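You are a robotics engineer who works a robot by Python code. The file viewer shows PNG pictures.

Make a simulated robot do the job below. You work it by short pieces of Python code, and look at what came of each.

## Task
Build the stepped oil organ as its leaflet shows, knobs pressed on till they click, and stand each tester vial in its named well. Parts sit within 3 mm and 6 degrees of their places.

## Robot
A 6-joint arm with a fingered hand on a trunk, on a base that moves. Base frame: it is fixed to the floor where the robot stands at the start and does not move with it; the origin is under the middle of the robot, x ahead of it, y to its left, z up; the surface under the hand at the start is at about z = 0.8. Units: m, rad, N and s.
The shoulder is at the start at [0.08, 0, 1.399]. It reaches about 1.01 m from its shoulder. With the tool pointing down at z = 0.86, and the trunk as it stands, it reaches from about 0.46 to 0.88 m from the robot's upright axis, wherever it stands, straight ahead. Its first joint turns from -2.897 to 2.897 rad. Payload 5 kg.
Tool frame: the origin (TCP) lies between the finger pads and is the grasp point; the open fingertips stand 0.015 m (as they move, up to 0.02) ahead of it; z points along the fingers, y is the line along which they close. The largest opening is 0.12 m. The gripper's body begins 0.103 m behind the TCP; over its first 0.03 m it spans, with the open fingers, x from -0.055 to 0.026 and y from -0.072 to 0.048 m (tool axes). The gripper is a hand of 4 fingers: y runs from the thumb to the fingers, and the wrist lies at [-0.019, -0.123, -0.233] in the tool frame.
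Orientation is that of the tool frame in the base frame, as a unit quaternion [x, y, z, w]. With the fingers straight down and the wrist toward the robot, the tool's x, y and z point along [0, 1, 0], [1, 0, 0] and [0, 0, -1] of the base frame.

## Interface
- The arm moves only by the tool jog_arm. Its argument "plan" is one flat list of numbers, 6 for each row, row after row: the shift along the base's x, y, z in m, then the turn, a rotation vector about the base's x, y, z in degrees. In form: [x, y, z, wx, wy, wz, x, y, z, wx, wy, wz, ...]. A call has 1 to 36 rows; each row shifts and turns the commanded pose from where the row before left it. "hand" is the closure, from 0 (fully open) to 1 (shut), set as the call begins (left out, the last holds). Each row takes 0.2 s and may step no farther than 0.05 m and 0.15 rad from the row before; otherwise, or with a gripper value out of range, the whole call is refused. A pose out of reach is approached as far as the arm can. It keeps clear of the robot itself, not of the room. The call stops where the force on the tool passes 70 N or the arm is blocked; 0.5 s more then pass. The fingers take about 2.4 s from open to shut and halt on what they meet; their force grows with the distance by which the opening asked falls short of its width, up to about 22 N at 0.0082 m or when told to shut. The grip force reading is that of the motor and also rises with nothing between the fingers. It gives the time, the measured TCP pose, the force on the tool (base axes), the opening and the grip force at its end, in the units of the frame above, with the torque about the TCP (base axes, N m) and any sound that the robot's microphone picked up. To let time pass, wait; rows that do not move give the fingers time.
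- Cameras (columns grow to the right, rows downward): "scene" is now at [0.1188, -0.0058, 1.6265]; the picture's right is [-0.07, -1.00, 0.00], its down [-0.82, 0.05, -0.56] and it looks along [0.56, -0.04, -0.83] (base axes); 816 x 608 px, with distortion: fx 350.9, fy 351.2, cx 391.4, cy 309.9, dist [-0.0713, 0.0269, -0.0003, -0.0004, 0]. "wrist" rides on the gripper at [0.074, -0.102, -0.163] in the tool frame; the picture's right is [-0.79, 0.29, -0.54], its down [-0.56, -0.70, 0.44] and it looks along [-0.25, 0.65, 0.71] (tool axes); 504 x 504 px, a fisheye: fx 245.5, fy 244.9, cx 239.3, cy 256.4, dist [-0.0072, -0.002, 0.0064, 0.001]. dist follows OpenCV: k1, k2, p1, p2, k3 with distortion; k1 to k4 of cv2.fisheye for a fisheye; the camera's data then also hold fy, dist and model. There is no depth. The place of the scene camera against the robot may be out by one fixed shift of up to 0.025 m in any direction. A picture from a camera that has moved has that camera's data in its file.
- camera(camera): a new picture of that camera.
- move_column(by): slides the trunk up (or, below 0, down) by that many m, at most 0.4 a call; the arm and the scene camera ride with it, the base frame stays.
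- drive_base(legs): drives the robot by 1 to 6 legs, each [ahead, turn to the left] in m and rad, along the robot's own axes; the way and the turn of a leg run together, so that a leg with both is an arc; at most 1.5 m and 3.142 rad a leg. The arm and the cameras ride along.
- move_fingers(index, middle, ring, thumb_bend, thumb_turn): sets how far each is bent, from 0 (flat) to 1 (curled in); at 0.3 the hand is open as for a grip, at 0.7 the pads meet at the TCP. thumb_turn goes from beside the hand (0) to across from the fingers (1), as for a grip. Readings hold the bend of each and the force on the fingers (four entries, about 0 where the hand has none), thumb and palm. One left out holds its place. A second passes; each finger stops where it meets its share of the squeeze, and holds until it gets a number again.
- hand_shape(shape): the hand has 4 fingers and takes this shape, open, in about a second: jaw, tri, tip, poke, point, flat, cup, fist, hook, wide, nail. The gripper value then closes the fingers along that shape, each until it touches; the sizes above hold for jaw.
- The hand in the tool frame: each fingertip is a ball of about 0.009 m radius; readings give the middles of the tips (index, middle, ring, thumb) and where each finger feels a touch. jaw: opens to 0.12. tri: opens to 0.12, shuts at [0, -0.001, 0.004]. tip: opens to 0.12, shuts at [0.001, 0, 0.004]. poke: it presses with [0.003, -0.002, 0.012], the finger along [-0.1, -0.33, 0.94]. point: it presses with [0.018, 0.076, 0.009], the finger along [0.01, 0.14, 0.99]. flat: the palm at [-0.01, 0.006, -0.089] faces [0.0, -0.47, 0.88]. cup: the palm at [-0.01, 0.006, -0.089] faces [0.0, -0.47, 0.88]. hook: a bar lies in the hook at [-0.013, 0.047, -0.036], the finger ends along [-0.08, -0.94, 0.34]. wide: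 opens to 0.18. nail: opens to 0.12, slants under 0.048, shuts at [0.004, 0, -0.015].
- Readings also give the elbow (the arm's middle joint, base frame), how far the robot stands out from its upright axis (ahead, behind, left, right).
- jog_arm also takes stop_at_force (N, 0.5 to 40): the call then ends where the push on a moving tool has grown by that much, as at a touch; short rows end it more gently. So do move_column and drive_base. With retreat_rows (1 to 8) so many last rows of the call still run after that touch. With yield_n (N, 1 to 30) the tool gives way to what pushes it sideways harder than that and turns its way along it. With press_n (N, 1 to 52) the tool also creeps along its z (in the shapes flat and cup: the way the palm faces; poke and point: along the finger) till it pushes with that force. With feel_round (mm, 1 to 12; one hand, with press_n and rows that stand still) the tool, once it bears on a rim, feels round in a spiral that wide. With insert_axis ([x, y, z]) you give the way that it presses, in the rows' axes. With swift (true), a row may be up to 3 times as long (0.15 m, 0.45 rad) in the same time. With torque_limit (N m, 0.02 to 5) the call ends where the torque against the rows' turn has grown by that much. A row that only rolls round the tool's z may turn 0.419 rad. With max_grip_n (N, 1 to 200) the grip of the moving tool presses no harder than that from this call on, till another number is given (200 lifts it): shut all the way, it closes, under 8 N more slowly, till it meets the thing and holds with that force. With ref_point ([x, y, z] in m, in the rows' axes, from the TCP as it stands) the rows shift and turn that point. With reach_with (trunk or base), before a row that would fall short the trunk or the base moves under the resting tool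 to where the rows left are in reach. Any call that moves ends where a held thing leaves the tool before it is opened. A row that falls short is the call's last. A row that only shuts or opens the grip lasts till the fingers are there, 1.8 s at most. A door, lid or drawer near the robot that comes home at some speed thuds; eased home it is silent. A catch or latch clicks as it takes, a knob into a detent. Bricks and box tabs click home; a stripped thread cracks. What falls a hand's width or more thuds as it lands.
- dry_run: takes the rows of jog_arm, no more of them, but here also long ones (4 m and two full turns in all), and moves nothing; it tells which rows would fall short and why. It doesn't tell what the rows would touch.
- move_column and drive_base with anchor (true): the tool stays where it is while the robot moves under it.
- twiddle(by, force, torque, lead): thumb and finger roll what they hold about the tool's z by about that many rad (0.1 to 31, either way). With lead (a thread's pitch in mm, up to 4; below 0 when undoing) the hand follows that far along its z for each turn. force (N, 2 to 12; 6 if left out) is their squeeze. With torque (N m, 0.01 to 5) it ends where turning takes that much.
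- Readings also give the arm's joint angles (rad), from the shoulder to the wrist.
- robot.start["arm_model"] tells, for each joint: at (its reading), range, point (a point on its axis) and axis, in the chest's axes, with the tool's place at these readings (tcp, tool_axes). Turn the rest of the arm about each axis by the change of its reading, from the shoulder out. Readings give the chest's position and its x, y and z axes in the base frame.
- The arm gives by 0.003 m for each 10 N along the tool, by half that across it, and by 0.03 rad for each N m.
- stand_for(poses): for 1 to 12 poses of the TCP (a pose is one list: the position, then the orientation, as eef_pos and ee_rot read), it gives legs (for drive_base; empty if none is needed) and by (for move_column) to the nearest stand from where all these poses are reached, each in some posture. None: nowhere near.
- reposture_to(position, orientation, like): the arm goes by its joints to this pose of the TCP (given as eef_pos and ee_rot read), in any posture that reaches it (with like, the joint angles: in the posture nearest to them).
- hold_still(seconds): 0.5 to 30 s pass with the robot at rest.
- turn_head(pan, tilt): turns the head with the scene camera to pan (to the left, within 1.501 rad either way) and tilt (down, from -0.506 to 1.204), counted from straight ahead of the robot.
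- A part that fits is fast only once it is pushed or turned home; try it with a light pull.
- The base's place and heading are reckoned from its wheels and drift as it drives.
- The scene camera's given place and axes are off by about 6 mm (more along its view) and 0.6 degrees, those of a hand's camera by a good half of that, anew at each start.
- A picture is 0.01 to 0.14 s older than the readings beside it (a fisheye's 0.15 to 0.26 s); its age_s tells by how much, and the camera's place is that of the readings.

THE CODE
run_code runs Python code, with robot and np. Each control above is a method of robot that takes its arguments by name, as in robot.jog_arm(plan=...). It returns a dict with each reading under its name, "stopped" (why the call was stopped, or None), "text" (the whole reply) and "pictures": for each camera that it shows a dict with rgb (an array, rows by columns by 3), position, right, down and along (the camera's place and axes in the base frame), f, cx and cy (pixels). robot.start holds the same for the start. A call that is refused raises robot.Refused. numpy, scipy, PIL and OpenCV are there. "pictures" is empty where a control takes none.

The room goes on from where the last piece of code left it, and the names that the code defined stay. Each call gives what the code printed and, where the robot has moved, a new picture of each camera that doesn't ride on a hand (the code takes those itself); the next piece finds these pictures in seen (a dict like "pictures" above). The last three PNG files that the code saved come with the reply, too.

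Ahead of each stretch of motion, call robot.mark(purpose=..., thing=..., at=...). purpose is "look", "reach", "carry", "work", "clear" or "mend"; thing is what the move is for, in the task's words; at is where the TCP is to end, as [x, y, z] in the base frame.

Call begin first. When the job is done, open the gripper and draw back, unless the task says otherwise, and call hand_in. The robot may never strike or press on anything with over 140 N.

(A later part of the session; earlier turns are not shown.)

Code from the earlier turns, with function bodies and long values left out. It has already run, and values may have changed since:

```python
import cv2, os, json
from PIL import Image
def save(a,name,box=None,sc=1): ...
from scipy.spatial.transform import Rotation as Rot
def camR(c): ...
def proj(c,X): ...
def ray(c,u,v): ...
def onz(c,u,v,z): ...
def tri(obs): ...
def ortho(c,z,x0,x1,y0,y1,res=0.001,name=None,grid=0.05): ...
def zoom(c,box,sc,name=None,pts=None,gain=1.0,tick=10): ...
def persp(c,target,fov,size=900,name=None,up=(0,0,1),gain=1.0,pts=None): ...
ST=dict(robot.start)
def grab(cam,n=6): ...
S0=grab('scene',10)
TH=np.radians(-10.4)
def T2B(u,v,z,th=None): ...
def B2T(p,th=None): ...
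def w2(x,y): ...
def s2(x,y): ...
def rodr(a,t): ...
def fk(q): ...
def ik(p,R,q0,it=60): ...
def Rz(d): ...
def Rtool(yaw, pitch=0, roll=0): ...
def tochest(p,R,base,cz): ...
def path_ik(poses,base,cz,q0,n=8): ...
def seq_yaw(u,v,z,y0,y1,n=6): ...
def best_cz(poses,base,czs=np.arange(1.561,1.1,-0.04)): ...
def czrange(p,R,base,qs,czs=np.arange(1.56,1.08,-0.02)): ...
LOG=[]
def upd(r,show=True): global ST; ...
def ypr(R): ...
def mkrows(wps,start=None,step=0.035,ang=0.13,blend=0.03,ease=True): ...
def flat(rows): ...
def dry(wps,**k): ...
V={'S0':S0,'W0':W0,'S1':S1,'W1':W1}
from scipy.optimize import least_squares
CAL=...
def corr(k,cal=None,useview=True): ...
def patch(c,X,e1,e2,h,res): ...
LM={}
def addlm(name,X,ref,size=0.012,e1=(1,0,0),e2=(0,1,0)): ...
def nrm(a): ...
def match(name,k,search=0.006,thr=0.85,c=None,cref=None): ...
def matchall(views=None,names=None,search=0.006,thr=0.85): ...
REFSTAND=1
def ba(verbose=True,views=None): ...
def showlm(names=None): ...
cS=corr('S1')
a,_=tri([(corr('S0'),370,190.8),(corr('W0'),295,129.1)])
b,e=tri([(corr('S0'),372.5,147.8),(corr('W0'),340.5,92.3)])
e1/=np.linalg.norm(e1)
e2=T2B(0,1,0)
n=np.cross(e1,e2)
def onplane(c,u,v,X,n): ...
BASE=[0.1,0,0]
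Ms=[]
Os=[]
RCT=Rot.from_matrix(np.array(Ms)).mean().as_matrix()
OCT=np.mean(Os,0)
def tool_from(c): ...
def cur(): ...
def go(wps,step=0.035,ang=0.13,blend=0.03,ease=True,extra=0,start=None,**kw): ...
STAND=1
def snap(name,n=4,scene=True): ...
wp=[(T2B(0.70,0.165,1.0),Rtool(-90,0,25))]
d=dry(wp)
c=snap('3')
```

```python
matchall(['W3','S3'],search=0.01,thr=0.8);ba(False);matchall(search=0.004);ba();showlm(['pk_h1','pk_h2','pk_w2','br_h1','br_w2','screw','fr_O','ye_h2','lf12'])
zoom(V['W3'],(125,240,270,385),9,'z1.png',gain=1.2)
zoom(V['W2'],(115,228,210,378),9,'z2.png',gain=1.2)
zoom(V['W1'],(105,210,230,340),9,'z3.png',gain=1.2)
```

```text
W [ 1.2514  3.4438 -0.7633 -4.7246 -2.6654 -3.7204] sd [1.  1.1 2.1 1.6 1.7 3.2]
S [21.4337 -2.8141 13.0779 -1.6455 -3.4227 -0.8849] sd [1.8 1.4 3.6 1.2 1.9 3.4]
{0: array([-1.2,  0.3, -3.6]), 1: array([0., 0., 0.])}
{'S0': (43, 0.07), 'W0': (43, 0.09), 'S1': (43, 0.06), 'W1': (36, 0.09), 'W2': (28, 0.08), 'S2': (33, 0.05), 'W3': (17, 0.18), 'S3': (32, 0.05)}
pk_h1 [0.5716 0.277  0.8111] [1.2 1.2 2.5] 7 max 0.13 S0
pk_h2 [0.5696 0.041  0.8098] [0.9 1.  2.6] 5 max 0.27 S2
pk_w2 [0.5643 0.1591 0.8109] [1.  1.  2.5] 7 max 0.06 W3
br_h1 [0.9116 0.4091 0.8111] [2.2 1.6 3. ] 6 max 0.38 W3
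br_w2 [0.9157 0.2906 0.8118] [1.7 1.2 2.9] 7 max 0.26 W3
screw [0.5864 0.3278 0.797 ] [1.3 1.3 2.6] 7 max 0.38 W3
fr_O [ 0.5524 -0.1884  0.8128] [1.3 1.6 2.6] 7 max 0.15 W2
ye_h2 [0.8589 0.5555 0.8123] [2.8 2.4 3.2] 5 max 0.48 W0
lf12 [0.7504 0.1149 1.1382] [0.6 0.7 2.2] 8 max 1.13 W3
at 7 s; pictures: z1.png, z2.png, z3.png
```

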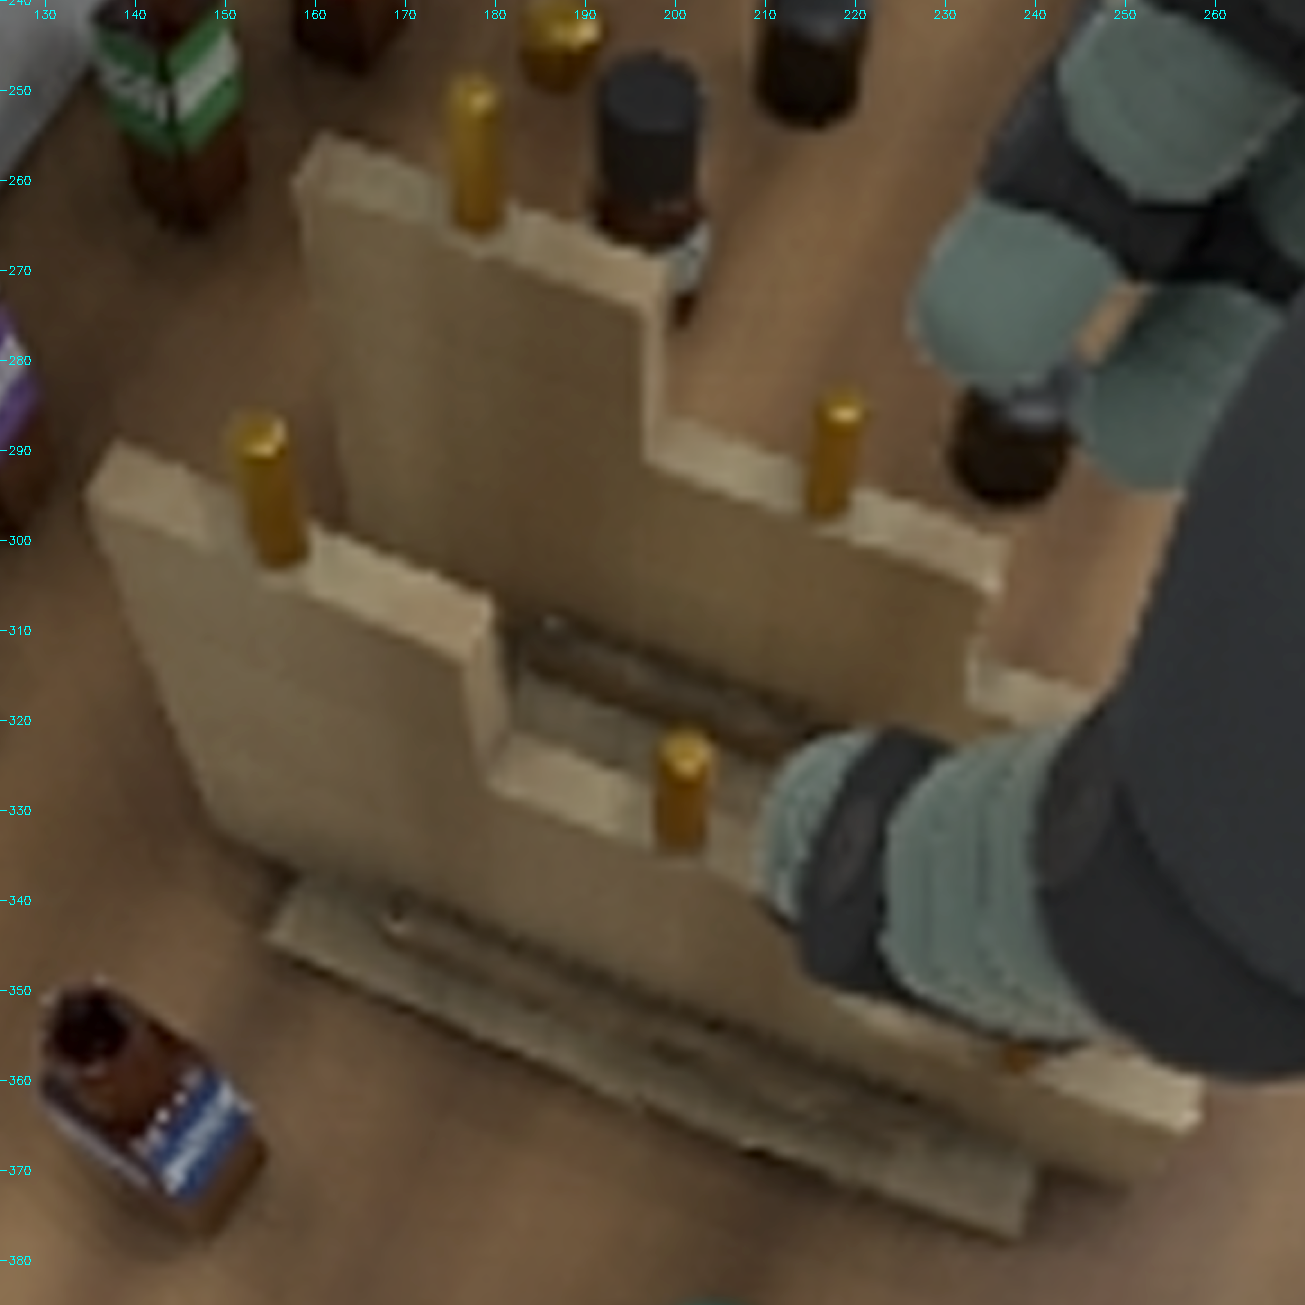

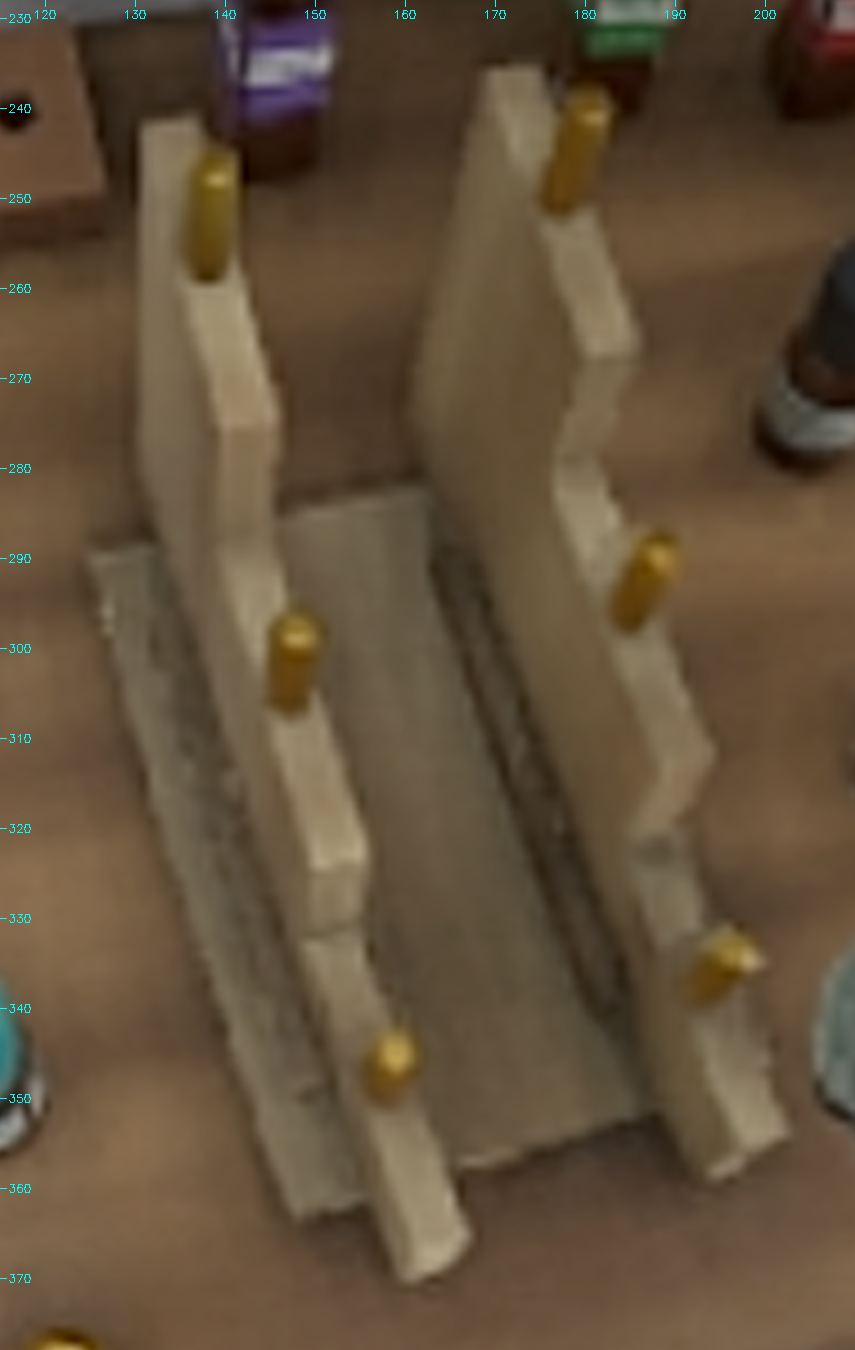

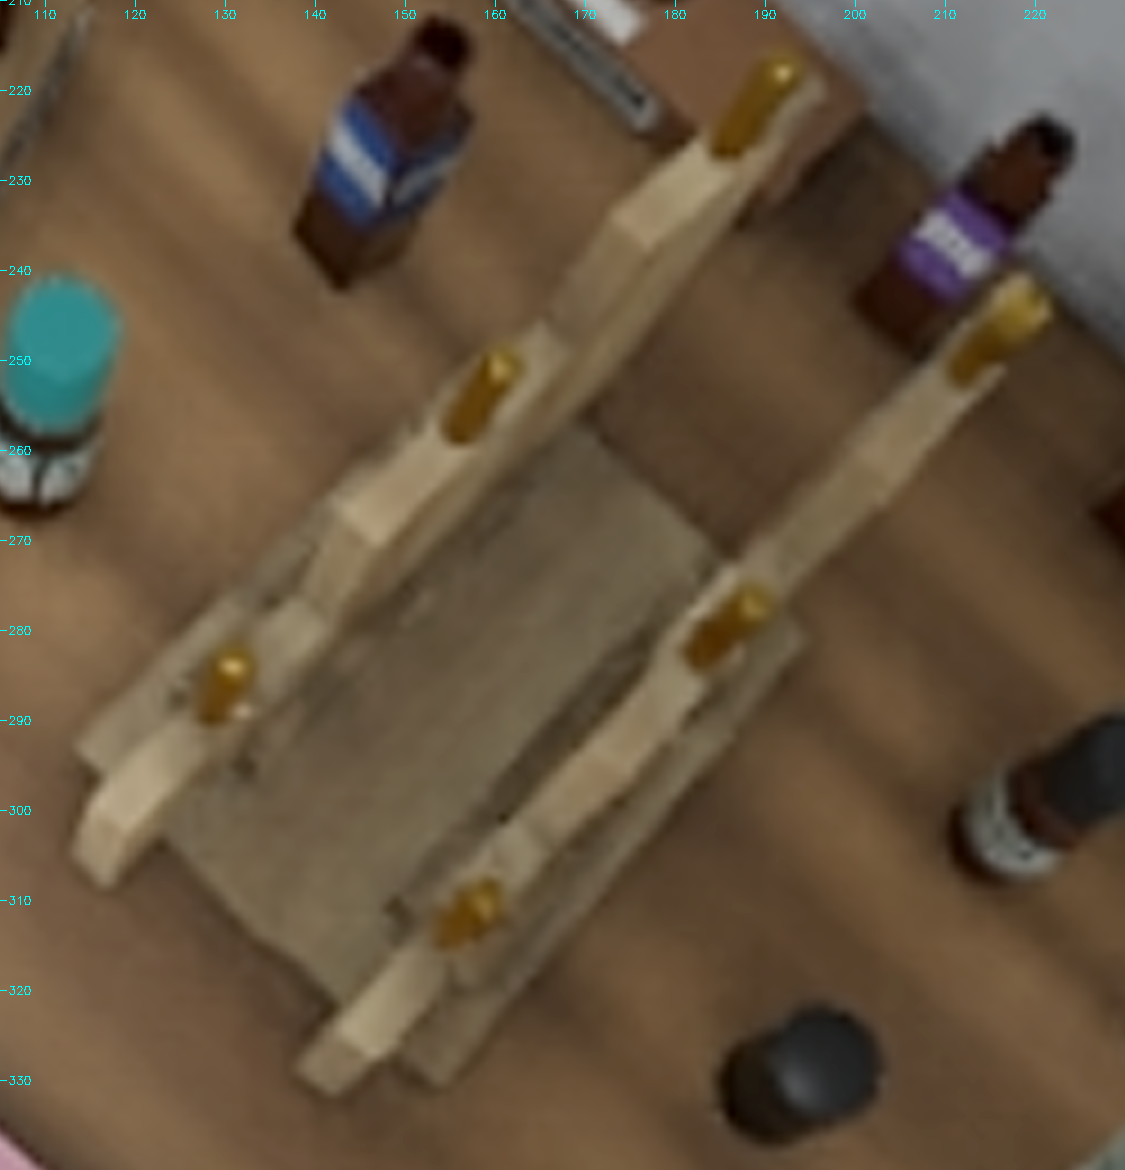

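```python
def px(o,sc): return lambda x,y:(o[0]+x/sc,o[1]+y/sc)
p3=px((125,240),9);p2=px((115,228),9);p1=px((105,210),9)
OB={'L':{'W3':dict(t3bl=p3(86,492),t3br=p3(118,440),t3fl=p3(465,658),t3fr=p3(493,598),p3b=p3(283,548),p3t=p3(260,432),t2bl=p3(487,785),p2b=p3(680,835),p2t=p3(686,750),t1fl=p3(1195,1133),t1fr=p3(1204,1080),b0fl=p3(1150,1187),b0bl=p3(212,825)),
 'W2':dict(t3bl=p2(141,121),t3br=p2(197,114),t3fl=p2(220,430),t3fr=p2(281,425),p3b=p2(208,265),p3t=p2(214,166),p2b=p2(288,698),p2t=p2(298,628),t2fl=p2(310,872),t2fr=p2(369,860),p1b=p2(386,1087),p1t=p2(394,1053),t1fl=p2(418,1280),t1fr=p2(474,1255)),
 'W1':dict(p3b=p1(727,140),p3t=p1(781,72),p2b=p1(461,427),p2t=p1(501,368),p1b=p1(214,706),p1t=p1(233,665),t3fl=p1(610,222),t3fr=p1(645,250),t2fl=p1(338,513),t2fr=p1(374,545),t1fl=p1(90,815),t1fr=p1(122,843),b0fr=p1(107,890))},
 'R':{'W3':dict(t3bl=p3(293,182),t3br=p3(326,133),t3fl=p3(645,307),t3fr=p3(669,258),p3b=p3(478,218),p3t=p3(474,92),t2bl=p3(645,460),p2b=p3(826,503),p2t=p3(843,407),t2fl=p3(997,595),t2fr=p3(1012,543),t1bl=p3(967,705)),
 'W2':dict(t3bl=p2(485,69),t3br=p2(540,64),t3fl=p2(587,360),t3fr=p2(642,353),p3b=p2(563,198),p3t=p2(592,107),p2b=p2(630,615),p2t=p2(661,553),p1b=p2(708,990),p1t=p2(741,952),t1fl=p2(742,1155),t1fr=p2(792,1137),b0fl=p2(712,1183)),
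 'W1':dict(p3b=p1(966,368),p3t=p1(1028,300),p2b=p1(703,653),p2t=p1(753,602),p1b=p1(453,930),p1t=p1(487,898),b0fr=p1(335,1098))}}
def cheekpts(g):
    D,h1,dh,t,ph,po=g;P={}
    for i in (1,2,3):
        z=h1+dh*(i-1);u0=(i-2.5)*D
        for a,u in(('f',u0),('b',u0+D)):
            for s_,v in(('l',t/2),('r',-t/2)): P['t%d%s%s'%(i,a,s_)]=np.array([u,v,z])
        P['p%db'%i]=np.array([u0+D/2+po,0,z]);P['p%dt'%i]=np.array([u0+D/2+po,0,z+ph])
    for a,u in(('f',-1.5*D),('b',1.5*D)):
        for s_,v in(('l',t/2),('r',-t/2)): P['b0'+a+s_]=np.array([u,v,0])
    return P
RT=Rz(np.degrees(TH))
def pose(x): return T2B(*x[:3]),RT@Rot.from_rotvec(x[3:6]).as_matrix()
cs={k:corr(k) for k in V}
def rs(x):
    P=cheekpts(x[12:]);o=[]
    for s_,xx in(('L',x[:6]),('R',x[6:12])):
        t,R=pose(xx)
        for k,d in OB[s_].items():
            for n,uv in d.items(): o+=list(proj(cs[k],t+R@P[n])-uv)
    return np.array(o)
f=least_squares(rs,[0.745,0.165,0.8,0,0,0,0.745,0.105,0.8,0,0,0,0.06,0.04,0.04,0.01,0.025,0],loss='soft_l1',f_scale=0.5)
print(f.x[:6],f.x[6:12],f.x[12:],np.std(f.fun),np.abs(f.fun).max());CHX=f.x.copy();CG=f.x[12:]
def cheeklines(g):
    P=cheekpts(g);Ls=[]
    for s_ in 'lr':
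        seq=['b0f','t1f','t1b','t2f','t2b','t3f','t3b','b0b','b0f']
        Ls+=[(P[a+s_],P[b+s_]) for a,b in zip(seq[:-1],seq[1:])]
    Ls+=[(P['p%db'%i],P['p%dt'%i]) for i in(1,2,3)]
    return Ls
def xf(Ls,t,R): return [(t+R@a,t+R@b) for a,b in Ls]
def overlay(c,box,sc,Ls,name=None,gain=1.2,pts=None,col=(0,255,0)):
    im=zoom(c,box,sc,gain=gain,pts=pts,tick=10 if sc>=5 else 50).copy()
    for a,b in Ls:
        q=proj(c,a+np.linspace(0,1,12)[:,None]*(np.array(b)-a));q=((q-box[:2])*sc*8).round().astype(np.int32)
        cv2.polylines(im,[q.reshape(-1,1,2)],False,col,1,cv2.LINE_AA,3)
    if name: Image.fromarray(im).save(name)
    return im
Ls=xf(cheeklines(CG),*pose(CHX[:6]))+xf(cheeklines(CG),*pose(CHX[6:12]))
overlay(cs['W3'],(125,240,270,385),8,Ls,'z1.png')
def orthoT(c,z,u0,u1,v0,v1,res=0.0005,name=None,grid=0.02,gain=1.0,Ls=(),pts=()):
    us=np.arange(u1,u0,-res);vs=np.arange(v1,v0,-res);Vv,U=np.meshgrid(vs,us)
    X=np.stack([U,Vv,np.full_like(U,z)],-1)@RT.T
    uv=proj(c,X).astype(np.float32);im=cv2.remap(c['rgb'],uv[...,0],uv[...,1],cv2.INTER_CUBIC)
    if gain!=1: im=(255*(im/255.)**(1/gain)).astype(np.uint8)
    if grid:
        for x in np.arange(np.ceil(u0/grid)*grid,u1,grid):
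            r=int(round((u1-x)/res));cv2.putText(im,'%.2f'%x,(2,r+4),0,0.38,(0,255,255),1)
            for y in np.arange(np.ceil(v0/grid)*grid,v1,grid): cv2.drawMarker(im,(int(round((v1-y)/res)),r),(0,255,255),0,3,1)
        for y in np.arange(np.ceil(v0/grid)*grid,v1,grid): cv2.putText(im,'%.2f'%y,(int(round((v1-y)/res))-16,12),0,0.38,(0,255,255),1)
    def tp(X):
        o=c['position'];X=o+(X-o)*(z-o[2])/(X[2]-o[2]);q=B2T(X);return np.array([(v1-q[1])/res,(u1-q[0])/res])
    for a,b in Ls: cv2.line(im,tuple((tp(a)*8).round().astype(int)),tuple((tp(b)*8).round().astype(int)),(0,255,0),1,cv2.LINE_AA,3)
    for a in pts: cv2.drawMarker(im,tuple(tp(a).round().astype(int)),(255,0,255),0,9,1)
    if name: Image.fromarray(im).save(name)
    return im
orthoT(cs['S2'],0.825,0.51,0.77,-0.35,-0.03,0.00025,'o1.png',gain=1.3)
orthoT(cs['W1'],0.825,0.51,0.77,-0.35,-0.03,0.00025,'o2.png',gain=1.3)
```

```text
[ 0.7344  0.1593  0.8077  0.0106 -0.0054 -0.0003] [ 0.7338  0.0984  0.8074  0.0006 -0.0021 -0.0052] [0.058  0.0339 0.0406 0.0093 0.0265 0.0006] 0.44456415127007787 2.3762213349331205
at 7 s; pictures: z1.png, o1.png, o2.png
```

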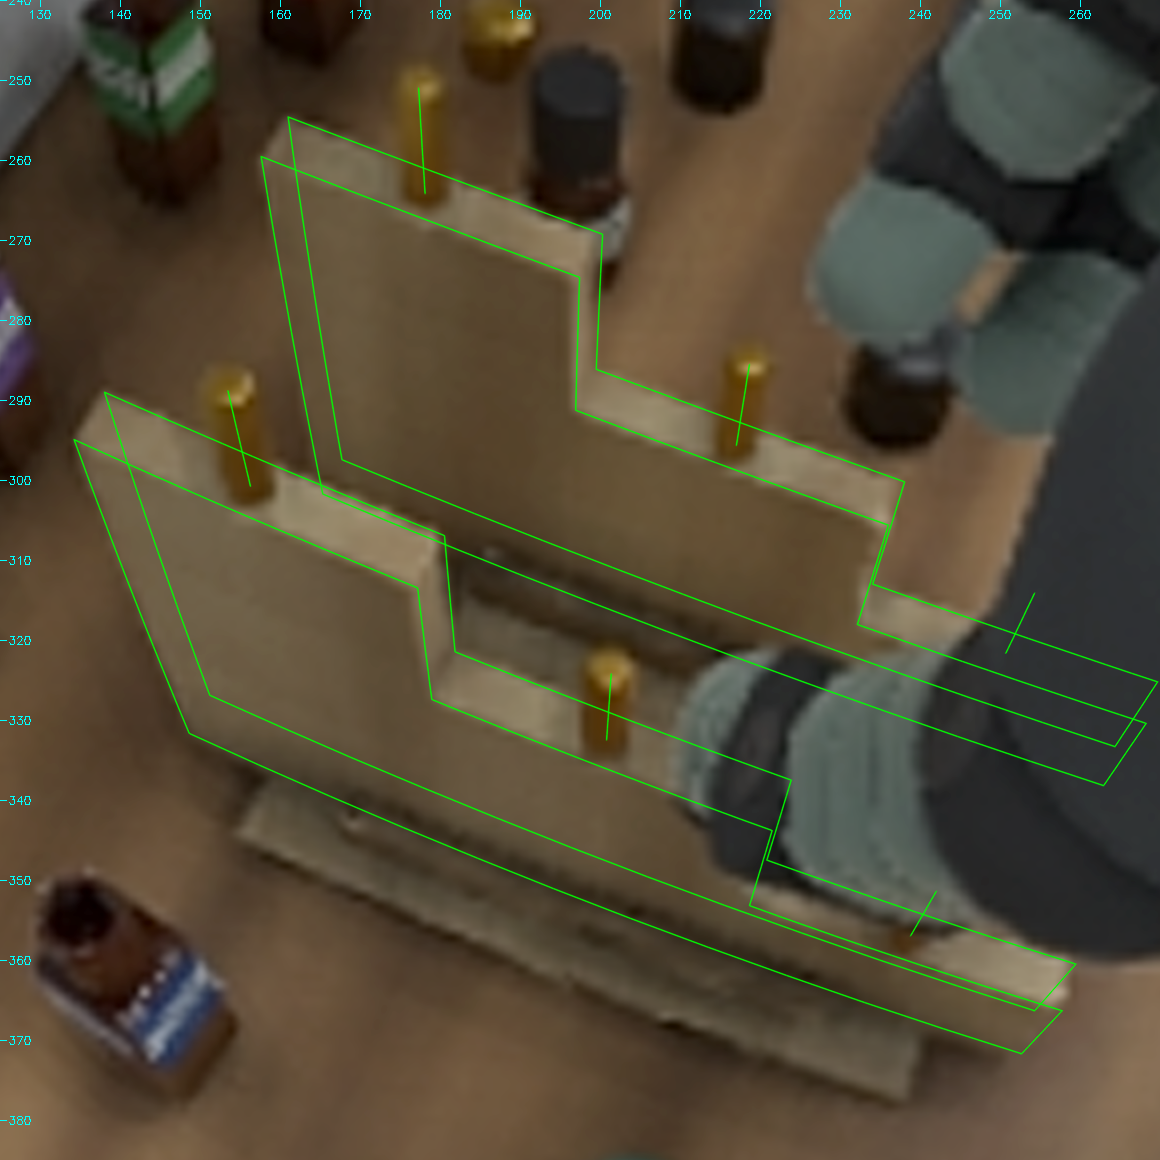

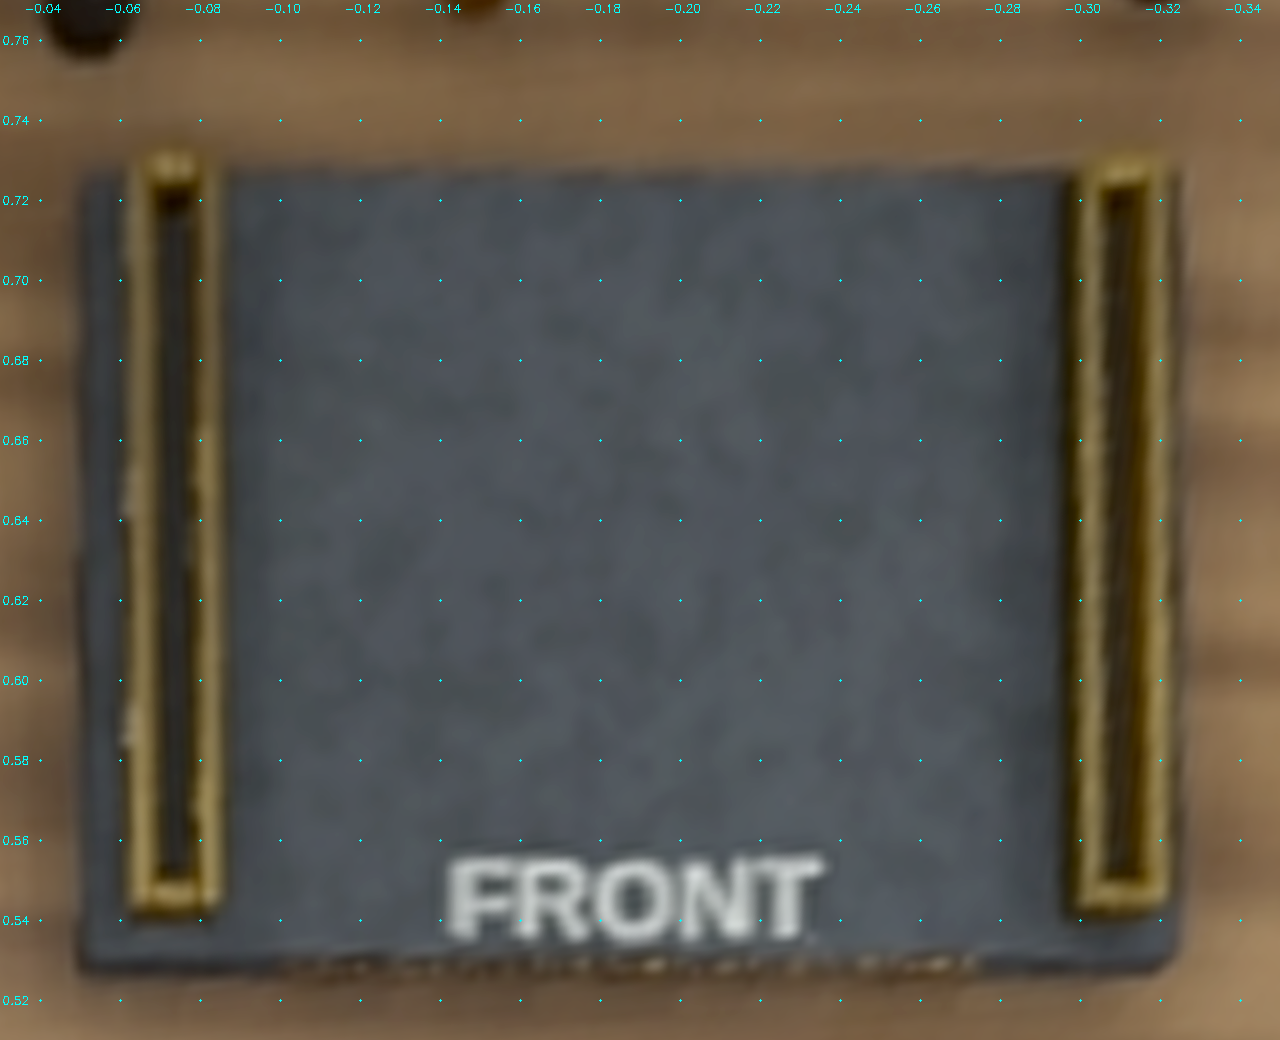

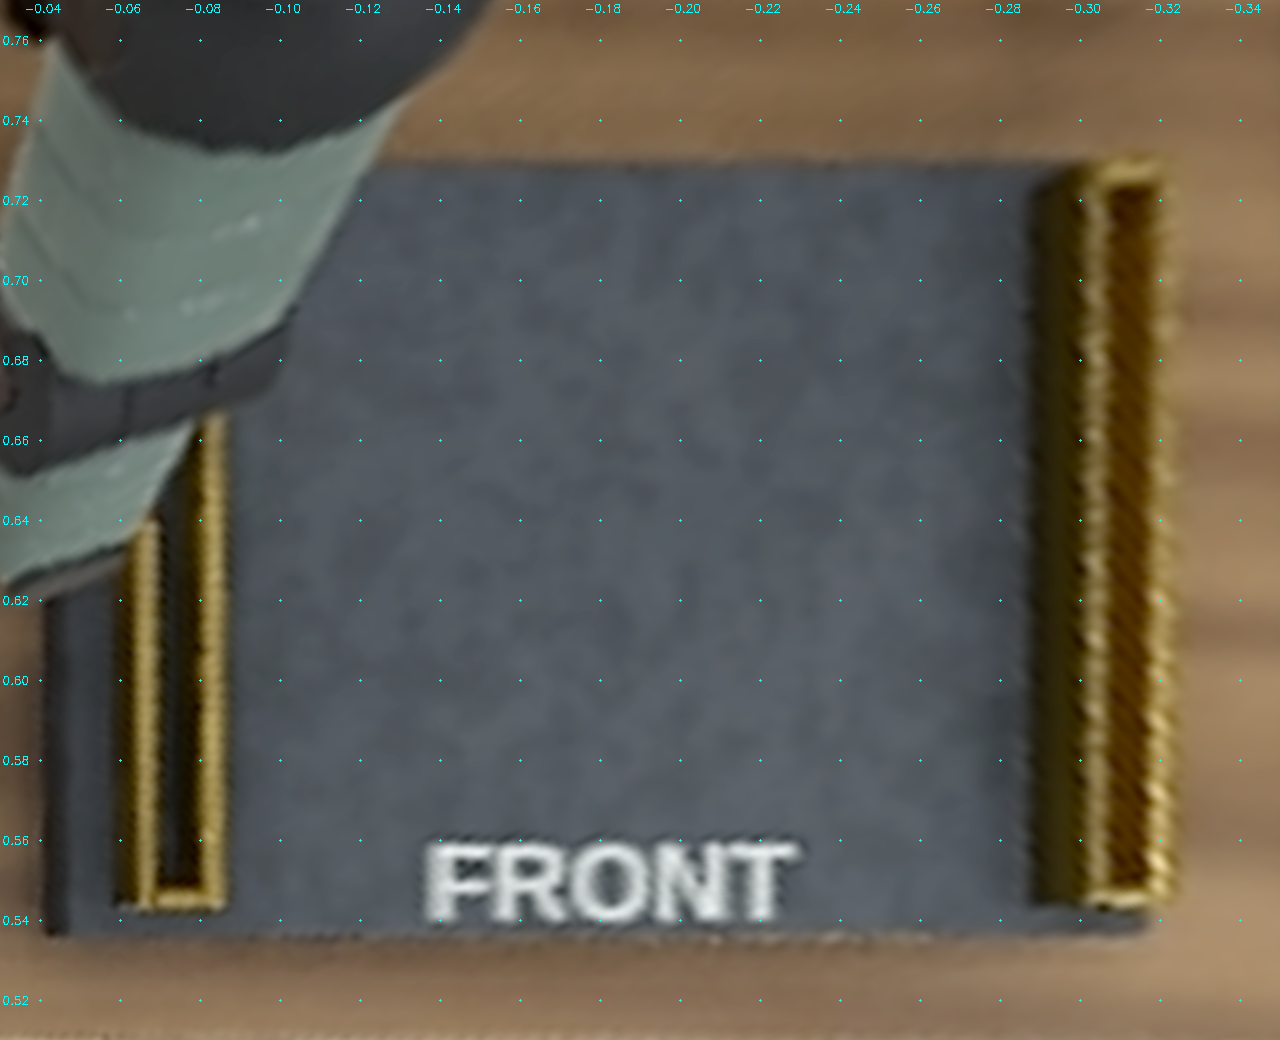

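```python
robot.mark(purpose='reach',thing='left stepped side cheek',at=list(T2B(0.780,0.159,0.885)))
Rc=Rtool(-90,0,25)
r=go([(T2B(0.745,0.160,0.955),Rc),(T2B(0.780,0.159,0.885),Rc)],step=0.022,hand=0.76)
print(r['finger forces'],r['fingertips'])
c=snap('4');save(c['rgb'],'w.png',None,2)
matchall(['W4','S4'],search=0.005);ba()
```

```text
t 9.5 stop None | T [0.7803 0.1581 0.8844] ypr [-89.5  -0.4  24.6] F [-0.6, 0.5, 0.1] Tq [0.04, -0.03, -0.02] w 0.0281 g 0.0 cz 1.4838 q [-0.291, 0.442, 0.0, 1.114, -0.764, -1.534, 2.204]
    {"joints allow a turn about the tool's z of": [1.047, -1.571]}
   now [0.7803 0.1597 0.8837] [-89.46  -0.41  24.61] err mm [ 0.3  0.7 -1.3] rows 8
[0.0, 0.2, 0.0, 0.0, 0.0, 0.0] [[0.0087, 0.0227, 0.005], [-0.0138, 0.0249, 0.0033], [-0.0353, 0.0244, -0.0001], [0.0005, -0.0247, 0.0045]]
W [ 0.5468  4.3337 -1.819  -4.2382 -2.0708 -6.2976] sd [0.9 1.1 2.  1.6 1.6 3. ]
S [21.7357 -2.45    8.3811 -2.5759 -3.3098 -3.7054] sd [1.7 1.4 2.7 1.1 1.7 3.1]
{0: array([-1.9,  0. , -2.9]), 1: array([0., 0., 0.])}
{'S0': (43, 0.07), 'W0': (43, 0.08), 'S1': (43, 0.06), 'W1': (36, 0.09), 'W2': (28, 0.08), 'S2': (33, 0.05), 'W3': (17, 0.27), 'S3': (32, 0.05), 'W4': (7, 0.17), 'S4': (33, 0.06)}
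at 9 s; pictures: scene, w.png
```

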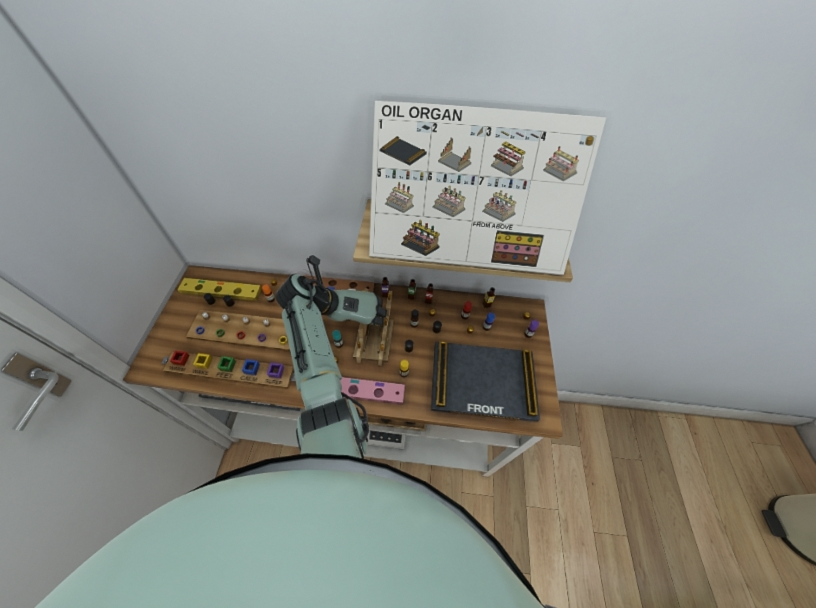

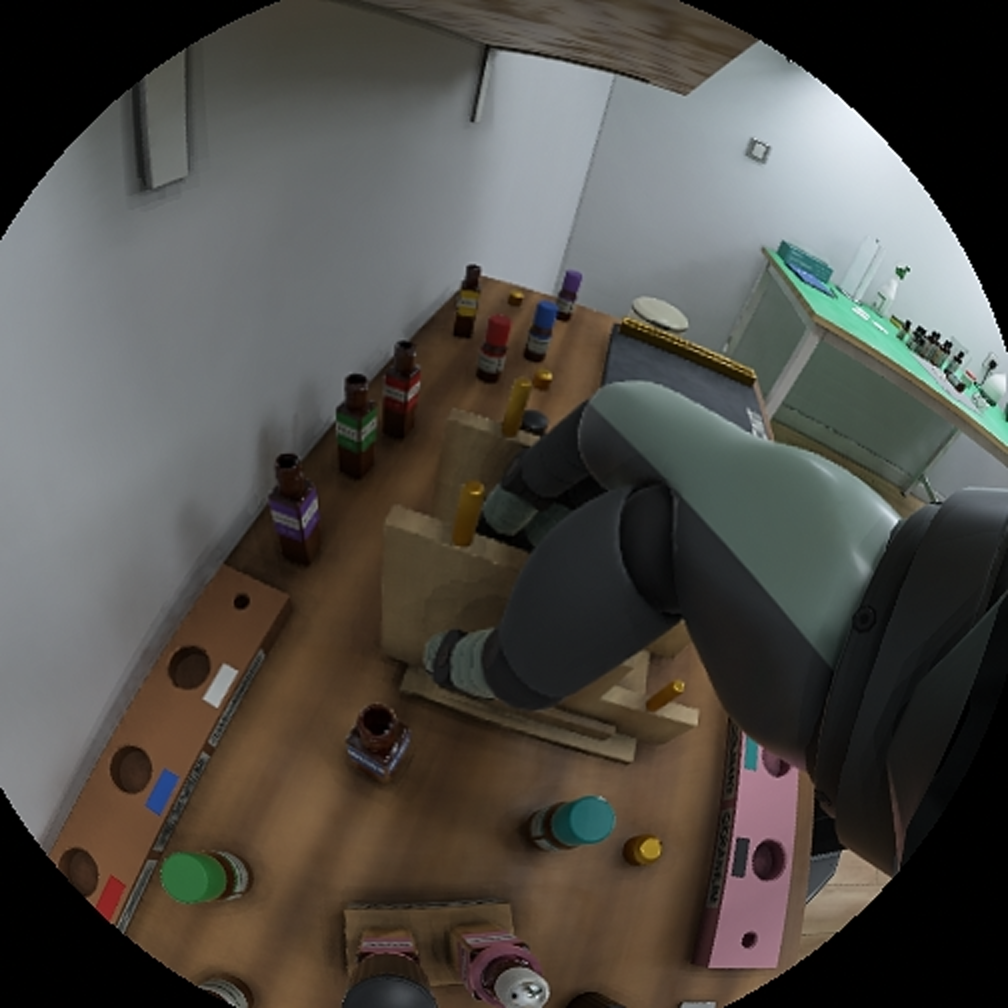

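```python
CAL['WI']=np.zeros(5);CAL['SI']=np.zeros(5)
def corr(k,cal=None,useview=True):
    cal=cal or CAL;c=V[k];m=cal[k[0]].copy()
    if useview: m=m+cal['view'].get(k,np.zeros(6))
    A=camR(c).T;u_,_,vt=np.linalg.svd(A);A=u_@vt
    pos=c['position']+A@m[:3];A=A@Rot.from_rotvec(m[3:]).as_matrix()
    s=cal['stand'].get(c['stand'],np.zeros(3));Rs=Rz(np.degrees(s[2]))
    pos=Rs@pos+np.array([s[0],s[1],0]);A=Rs@A
    I=cal[k[0]+'I']
    d=dict(c);d.update(position=pos,right=A[:,0],down=A[:,1],along=A[:,2],f=c['f']*(1+I[0]),fy=c['fy']*(1+I[1]+I[0]),cx=c['cx']+I[2]*300,cy=c['cy']+I[3]*300,dist=c['dist']+np.eye(len(c['dist']))[0]*I[4]);return d
def ba(verbose=True,views=None,vs_sig=(0.0003,0.0007)):
    names=[n for n in LM if len(LM[n]['obs'])>=2];vs=[k for k in (views or V) if any(k in LM[n]['obs'] for n in names)]
    sts=sorted({V[k]['stand'] for k in vs}-{REFSTAND})
    x0=np.r_[CAL['W'],CAL['WI'],CAL['S'],CAL['SI'],np.ravel([CAL['stand'].get(s,np.zeros(3)) for s in sts]),np.ravel([CAL['view'].get(k,np.zeros(6)) for k in vs]),np.ravel([LM[n]['X'] for n in names])]
    o1=22;o2=o1+3*len(sts);o3=o2+6*len(vs)
    ob={k:([i for i,n in enumerate(names) if k in LM[n]['obs']],np.array([LM[n]['obs'][k] for n in names if k in LM[n]['obs']])) for k in vs}
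    si=[0.004,0.002,0.005,0.005,0.004]
    sig=np.r_[[0.003]*3,[0.005]*3,si,[0.015]*3,[0.01]*3,si,[0.02,0.02,0.03]*len(sts),np.ravel([([vs_sig[0]]*3+[vs_sig[1]]*3) if not(k in('W1','S1') or V[k].get('loose')) else ([0.002]*3+[0.002]*3) for k in vs])]
    def unpack(x): return {'W':x[:6],'WI':x[6:11],'S':x[11:17],'SI':x[17:22],'stand':{s:x[o1+3*i:o1+3*i+3] for i,s in enumerate(sts)},'view':{k:x[o2+6*i:o2+6*i+6] for i,k in enumerate(vs)}}
    def resv(x,k): 
        return (proj(corr(k,unpack(x)),x[o3:].reshape(-1,3)[ob[k][0]])-ob[k][1])
    x=x0.copy();X00=x0[o3:].copy()
    for it in range(8):
        Hh=np.zeros((len(x),len(x)));g=np.zeros(len(x))
        for vi,k in enumerate(vs):
            r0=resv(x,k);e=np.linalg.norm(r0,axis=1);w=1/0.2/np.sqrt(1+(e/0.4)**2)
            idx=list(range(0,11) if k[0]=='W' else range(11,22))+list(range(o2+6*vi,o2+6*vi+6))
            if V[k]['stand'] in sts: idx+=list(range(o1+3*sts.index(V[k]['stand']),o1+3*sts.index(V[k]['stand'])+3))
            n=len(r0);J=np.zeros((n,2,len(idx)+3*n))
            for a,i in enumerate(idx):
                xx=x.copy();xx[i]+=1e-6;J[:,:,a]=(resv(xx,k)-r0)/1e-6
            for d in range(3):
                xx=x.copy();xx[o3+d::3]+=1e-6;dd=(resv(xx,k)-r0)/1e-6
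                for j in range(n): J[j,:,len(idx)+3*j+d]=dd[j]
            idx=idx+[o3+3*j+d for j in ob[k][0] for d in range(3)]
            J=(J*w[:,None,None]).reshape(2*n,-1);rr=(r0*w[:,None]).ravel()
            Hh[np.ix_(idx,idx)]+=J.T@J;g[idx]+=J.T@rr
        pw=np.r_[1/sig**2,np.full(len(x)-o3,1/0.03**2)]
        Hh+=np.diag(pw);g+=pw*np.r_[x[:o3],x[o3:]-X00]
        dx=-np.linalg.solve(Hh,g);x+=dx
        if np.abs(dx).max()<2e-5: break
    sd=np.sqrt(np.diag(np.linalg.inv(Hh)))
    cal=unpack(x)
    for q in('W','S','WI','SI'): CAL[q]=cal[q]
    CAL['stand'].update(cal['stand']);CAL['view'].update(cal['view'])
    for i,n in enumerate(names): LM[n]['X']=x[o3+3*i:o3+3*i+3].copy();LM[n]['sd']=sd[o3+3*i:o3+3*i+3]
    if verbose:
        print('W',(x[:11]*1000).round(1),'sd',(sd[:11]*1000).round(1));print('S',(x[11:22]*1000).round(1),'sd',(sd[11:22]*1000).round(1));print({s:(v*1000).round(1) for s,v in CAL['stand'].items()})
        print({k:(len(ob[k][0]),round(float(np.median(np.linalg.norm(resv(x,k),axis=1))),2)) for k in vs[-14:]})
ba(False);matchall(search=0.004,thr=0.8);ba()
for k in V: print(k,(CAL['view'][k]*1000).round(1))
showlm(['pk_h1','pk_h2','pk_w2','br_h1','br_w2','screw','fr_O','ye_h2','lf12'])
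cs={k:corr(k) for k in V}
f=least_squares(rs,CHX,loss='soft_l1',f_scale=0.5)
print(f.x[:6],f.x[6:12],f.x[12:],np.std(f.fun),np.abs(f.fun).max());CHX=f.x.copy();CG=f.x[12:]
Ls=xf(cheeklines(CG),*pose(CHX[:6]))+xf(cheeklines(CG),*pose(CHX[6:12]))
overlay(cs['W4'],(180,180,360,390),6,Ls,'z1.png',gain=1.4)
```

```text
W [-0.2  4.6 -0.9 -3.8 -6.4 -5.  -2.2  0.9 -4.9 -0.6 -1.7] sd [1.  1.1 2.  2.  2.1 3.  2.  0.5 1.6 1.3 1.1]
S [22.4 -0.9  7.3 -4.7 -4.6 -3.1 -0.3 -0.2 -0.8  4.1 -1.2] sd [1.8 1.5 3.4 2.3 2.9 3.2 3.  0.7 2.9 2.9 2.5]
{0: array([-2.2,  0.1, -2.5]), 1: array([0., 0., 0.])}
{'S0': (44, 0.07), 'W0': (43, 0.09), 'S1': (44, 0.06), 'W1': (37, 0.09), 'W2': (29, 0.08), 'S2': (33, 0.05), 'W3': (18, 0.23), 'S3': (32, 0.05), 'W4': (8, 0.14), 'S4': (33, 0.09)}
S0 [-0.2 -0.1  0.1  0.1 -1.  -1.4]
W0 [ 0.3  0.1 -0.2 -0.3  1.5  0.7]
S1 [ 0.2 -0.5  1.1 -0.2  0.3  0.4]
W1 [ 0.6 -3.3  3.8 -4.8  0.1 -2.5]
W2 [-0.4  0.  -0.3 -0.1 -2.1  1.1]
S2 [-0.   0.1  0.  -0.2  0.3  0.5]
W3 [ 0.2  0.1  0.6  1.2 -0.2 -2.9]
S3 [ 0.  -0.   0.1  0.1  0.3  0.3]
W4 [-0.1 -0.1 -0.2 -0.4  0.7  1.3]
S4 [ 0.3  0.  -0.2  0.1  0.3  0.5]
pk_h1 [0.5696 0.2783 0.8072] [1.1 1.1 2.3] 8 max 0.15 S0
pk_h2 [0.5681 0.0401 0.806 ] [0.8 1.  2.5] 6 max 0.26 S2
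pk_w2 [0.5625 0.1593 0.8071] [0.9 1.  2.3] 8 max 0.06 W2
br_h1 [0.9139 0.4133 0.8058] [2.1 1.4 2.8] 6 max 0.27 W1
br_w2 [0.9169 0.293  0.8078] [1.5 1.  2.6] 9 max 0.51 W3
screw [0.5844 0.3298 0.7927] [1.3 1.2 2.4] 7 max 0.51 W3
fr_O [ 0.551  -0.1915  0.81  ] [1.2 1.4 2.5] 8 max 0.13 W0
ye_h2 [0.8586 0.5596 0.809 ] [2.6 2.  3.1] 6 max 0.49 W0
lf12 [0.751  0.1156 1.1368] [0.6 0.7 2.2] 9 max 0.22 W0
[ 0.7345  0.1596  0.8037  0.0078 -0.0043 -0.0005] [ 0.734   0.0982  0.8035 -0.0015 -0.0004 -0.0053] [0.0587 0.0343 0.0409 0.0094 0.0265 0.0006] 0.4811000277355405 2.354749321169038
at 9 s; pictures: z1.png
```

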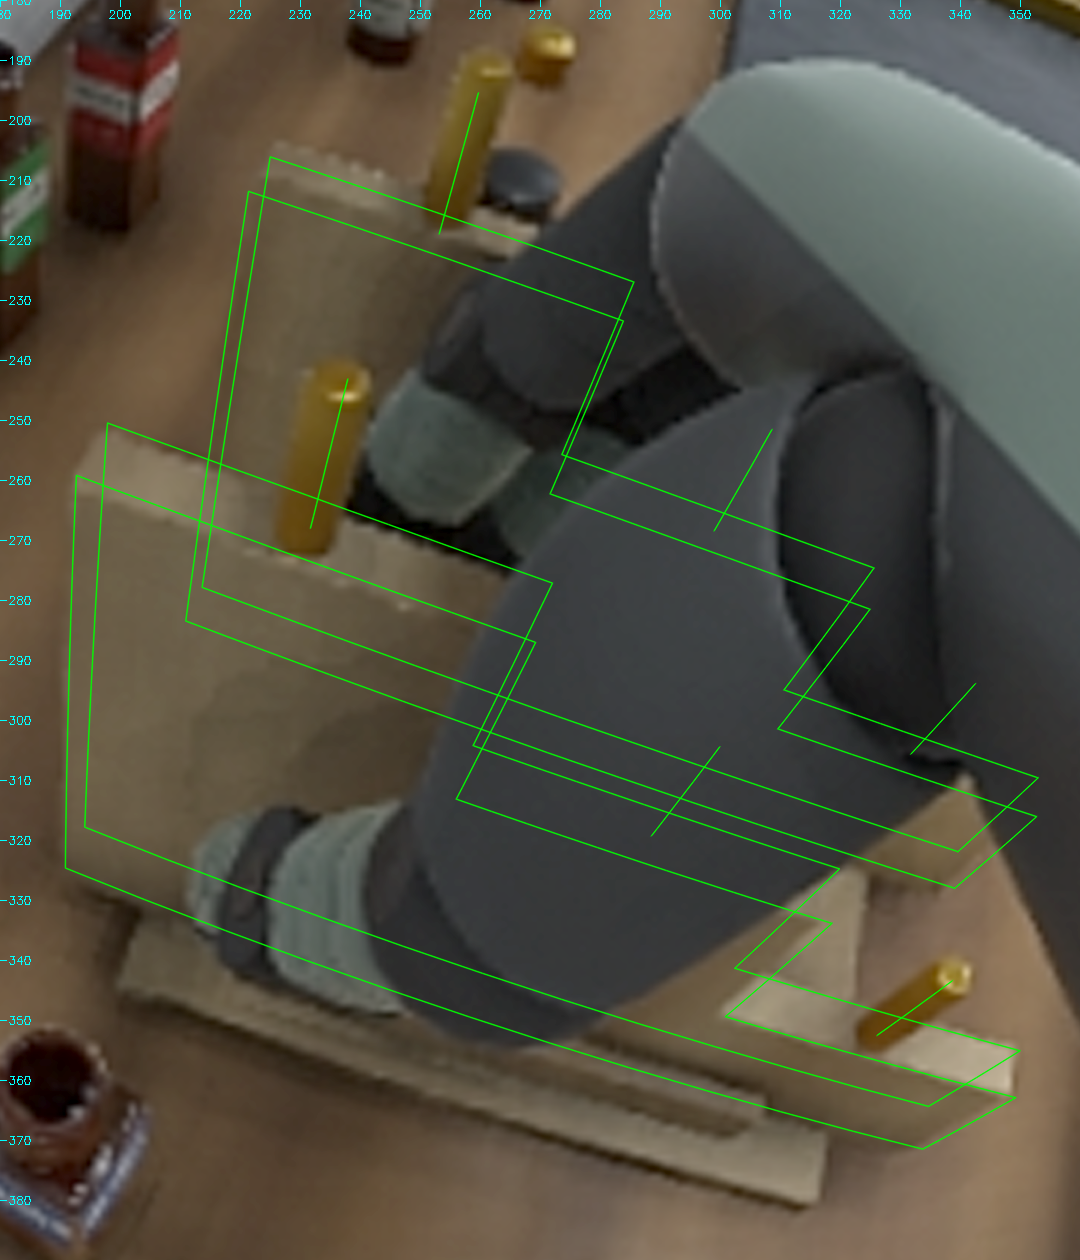

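```python
ba(vs_sig=(0.001,0.003))
for k in V: print(k,(CAL['view'][k]*1000).round(1))
showlm(['pk_h1','pk_h2','pk_w2','br_h1','br_w2','screw','fr_O','ye_h2','lf12'])
def hand(h,n=1,**kw):
    r=upd(robot.jog_arm(plan=[0]*6*n,hand=h,**kw));p,R=cur();LOG[-1]['camtool']=(p,R)
    print('   now',B2T(p),ypr(R).round(2),'ff',r['finger forces'],'tips',r['fingertips'],'bend',r['bend']);return r
r=hand(1.0)
print(r['text'])
c=snap('5');
overlay(corr('W5'),(180,180,360,390),6,Ls,'z1.png',gain=1.4)
```

```text
W [ 0.7  4.2 -1.4 -6.2 -4.3 -1.9 -1.4  0.7 -2.7 -0.2 -0. ] sd [1.3 1.4 2.3 2.4 2.6 3.6 2.3 0.5 1.7 1.3 1.2]
S [24.  -0.3  4.8 -3.  -3.8  1.5  1.4 -0.4  1.5  2.6  0.8] sd [2.4 2.1 4.8 3.1 3.4 3.9 3.4 0.8 3.  3.1 2.6]
{0: array([-3.4,  0.2, -2.6]), 1: array([0., 0., 0.])}
{'S0': (44, 0.06), 'W0': (43, 0.06), 'S1': (44, 0.06), 'W1': (37, 0.1), 'W2': (29, 0.07), 'S2': (33, 0.05), 'W3': (18, 0.15), 'S3': (32, 0.06), 'W4': (8, 0.07), 'S4': (33, 0.07)}
S0 [-0.4 -0.2  0.7  0.6 -1.3 -1.7]
W0 [ 0.   0.7 -0.2  2.2  2.   2.3]
S1 [ 0.1 -0.3  1.  -0.2  0.1  0.2]
W1 [ 0.6 -2.1  3.2 -2.9 -0.3 -1.1]
W2 [-0.   0.4 -0.5  0.5 -3.5  1.3]
S2 [-0.2  0.4 -0.1 -0.1  0.3  0.5]
W3 [-0.2  0.8  0.1  4.1 -0.1 -4.9]
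S3 [ 0.1 -0.2 -0.3 -0.3  0.3  0.4]
W4 [ 0.1 -0.9 -0.3 -2.4  0.7  2.9]
S4 [ 0.6  0.1 -0.6 -0.   0.1  0.5]
pk_h1 [0.5699 0.2788 0.8075] [1.6 1.7 2.9] 8 max 0.13 S0
pk_h2 [0.5675 0.0405 0.8054] [1.5 1.5 3. ] 6 max 0.28 S2
pk_w2 [0.5623 0.1598 0.8071] [1.5 1.5 2.9] 8 max 0.12 W3
br_h1 [0.9123 0.4113 0.8092] [2.6 2.1 3.3] 6 max 0.19 W3
br_w2 [0.9173 0.2924 0.8085] [2.  1.6 3.2] 9 max 0.15 W3
screw [0.5848 0.3302 0.7934] [1.7 1.9 3. ] 7 max 0.20 W3
fr_O [ 0.5498 -0.1915  0.8083] [1.9 2.1 3.2] 8 max 0.15 W2
ye_h2 [0.8601 0.5593 0.8101] [3.1 2.9 3.6] 6 max 0.52 W0
lf12 [0.7511 0.1142 1.137 ] [1.  1.1 2.4] 9 max 0.32 W0
t 10.8 stop None | T [0.78   0.1576 0.8845] ypr [-89.4  -0.5  24.6] F [-0.6, -0.3, 1.1] Tq [-0.02, 0.05, 0.1] w 0.007 g 15.3 cz 1.4838 q [-0.291, 0.44, 0.0, 1.115, -0.764, -1.534, 2.201]
    {'mean force': [-0.12, -0.18, 0.09], 'touch': [None, [-0.0138, 0.0017, 0.0053], [-0.0362, 0.0005, 0.0019], [-0.0003, -0.0085, 0.0028]], "joints allow a turn about the tool's z of": [1.047, -1.571]}
   now [0.7799 0.1593 0.8838] [-89.39  -0.43  24.53] ff [0.0, 1.1, 1.7, 0.1, 1.9, 0.0] tips [[0.0075, 0.0102, 0.0055], [-0.0133, 0.0093, 0.0042], [-0.0353, 0.0086, 0.001], [-0.0006, -0.0165, 0.0041]] bend [0.69, 0.69, 0.7, 0.66, 1.0]
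time_s: 10.8
eef_pos: [0.7956, 0.0142, 0.8845]
ee_rot: [0.973, -0.084, 0.212, 0.022]
ft_force: [-0.6, -0.3, 1.1]
mean force: [-0.12, -0.18, 0.09]
wrist_torque: [-0.02, 0.05, 0.1]
gripper_width: 0.007
gripper_force: 15.3
shape: jaw
bend: [0.69, 0.69, 0.7, 0.66, 1.0]
finger forces: [0.0, 1.1, 1.7, 0.1, 1.9, 0.0]
fingertips: [[0.0075, 0.0102, 0.0055], [-0.0133, 0.0093, 0.0042], [-0.0353, 0.0086, 0.001], [-0.0006, -0.0165, 0.0041]]
touch: [-, [-0.0138, 0.0017, 0.0053], [-0.0362, 0.0005, 0.0019], [-0.0003, -0.0085, 0.0028]]
joint angles: [-0.291, 0.44, 0.0, 1.115, -0.764, -1.534, 2.201]
elbow: [0.3795, 0.0591, 1.1318]
joints allow a turn about the tool's z of: [1.047, -1.571]
trunk travel left (down, up): [-0.763, 0.077]
robot x, y, heading: [0.1054, -0.001, 0.002]
stands out: [0.727, 0.296, 0.338, 0.338]
chest position: [0.1005, 0.0001, 1.4838]
chest axes: [[1.0, -0.0001, -0.0001], [0.0001, 1.0, 0.0], [0.0001, 0.0, 1.0]]
head pan, tilt: [-0.065, 0.97]
at 11 s; pictures: scene, z1.png
```

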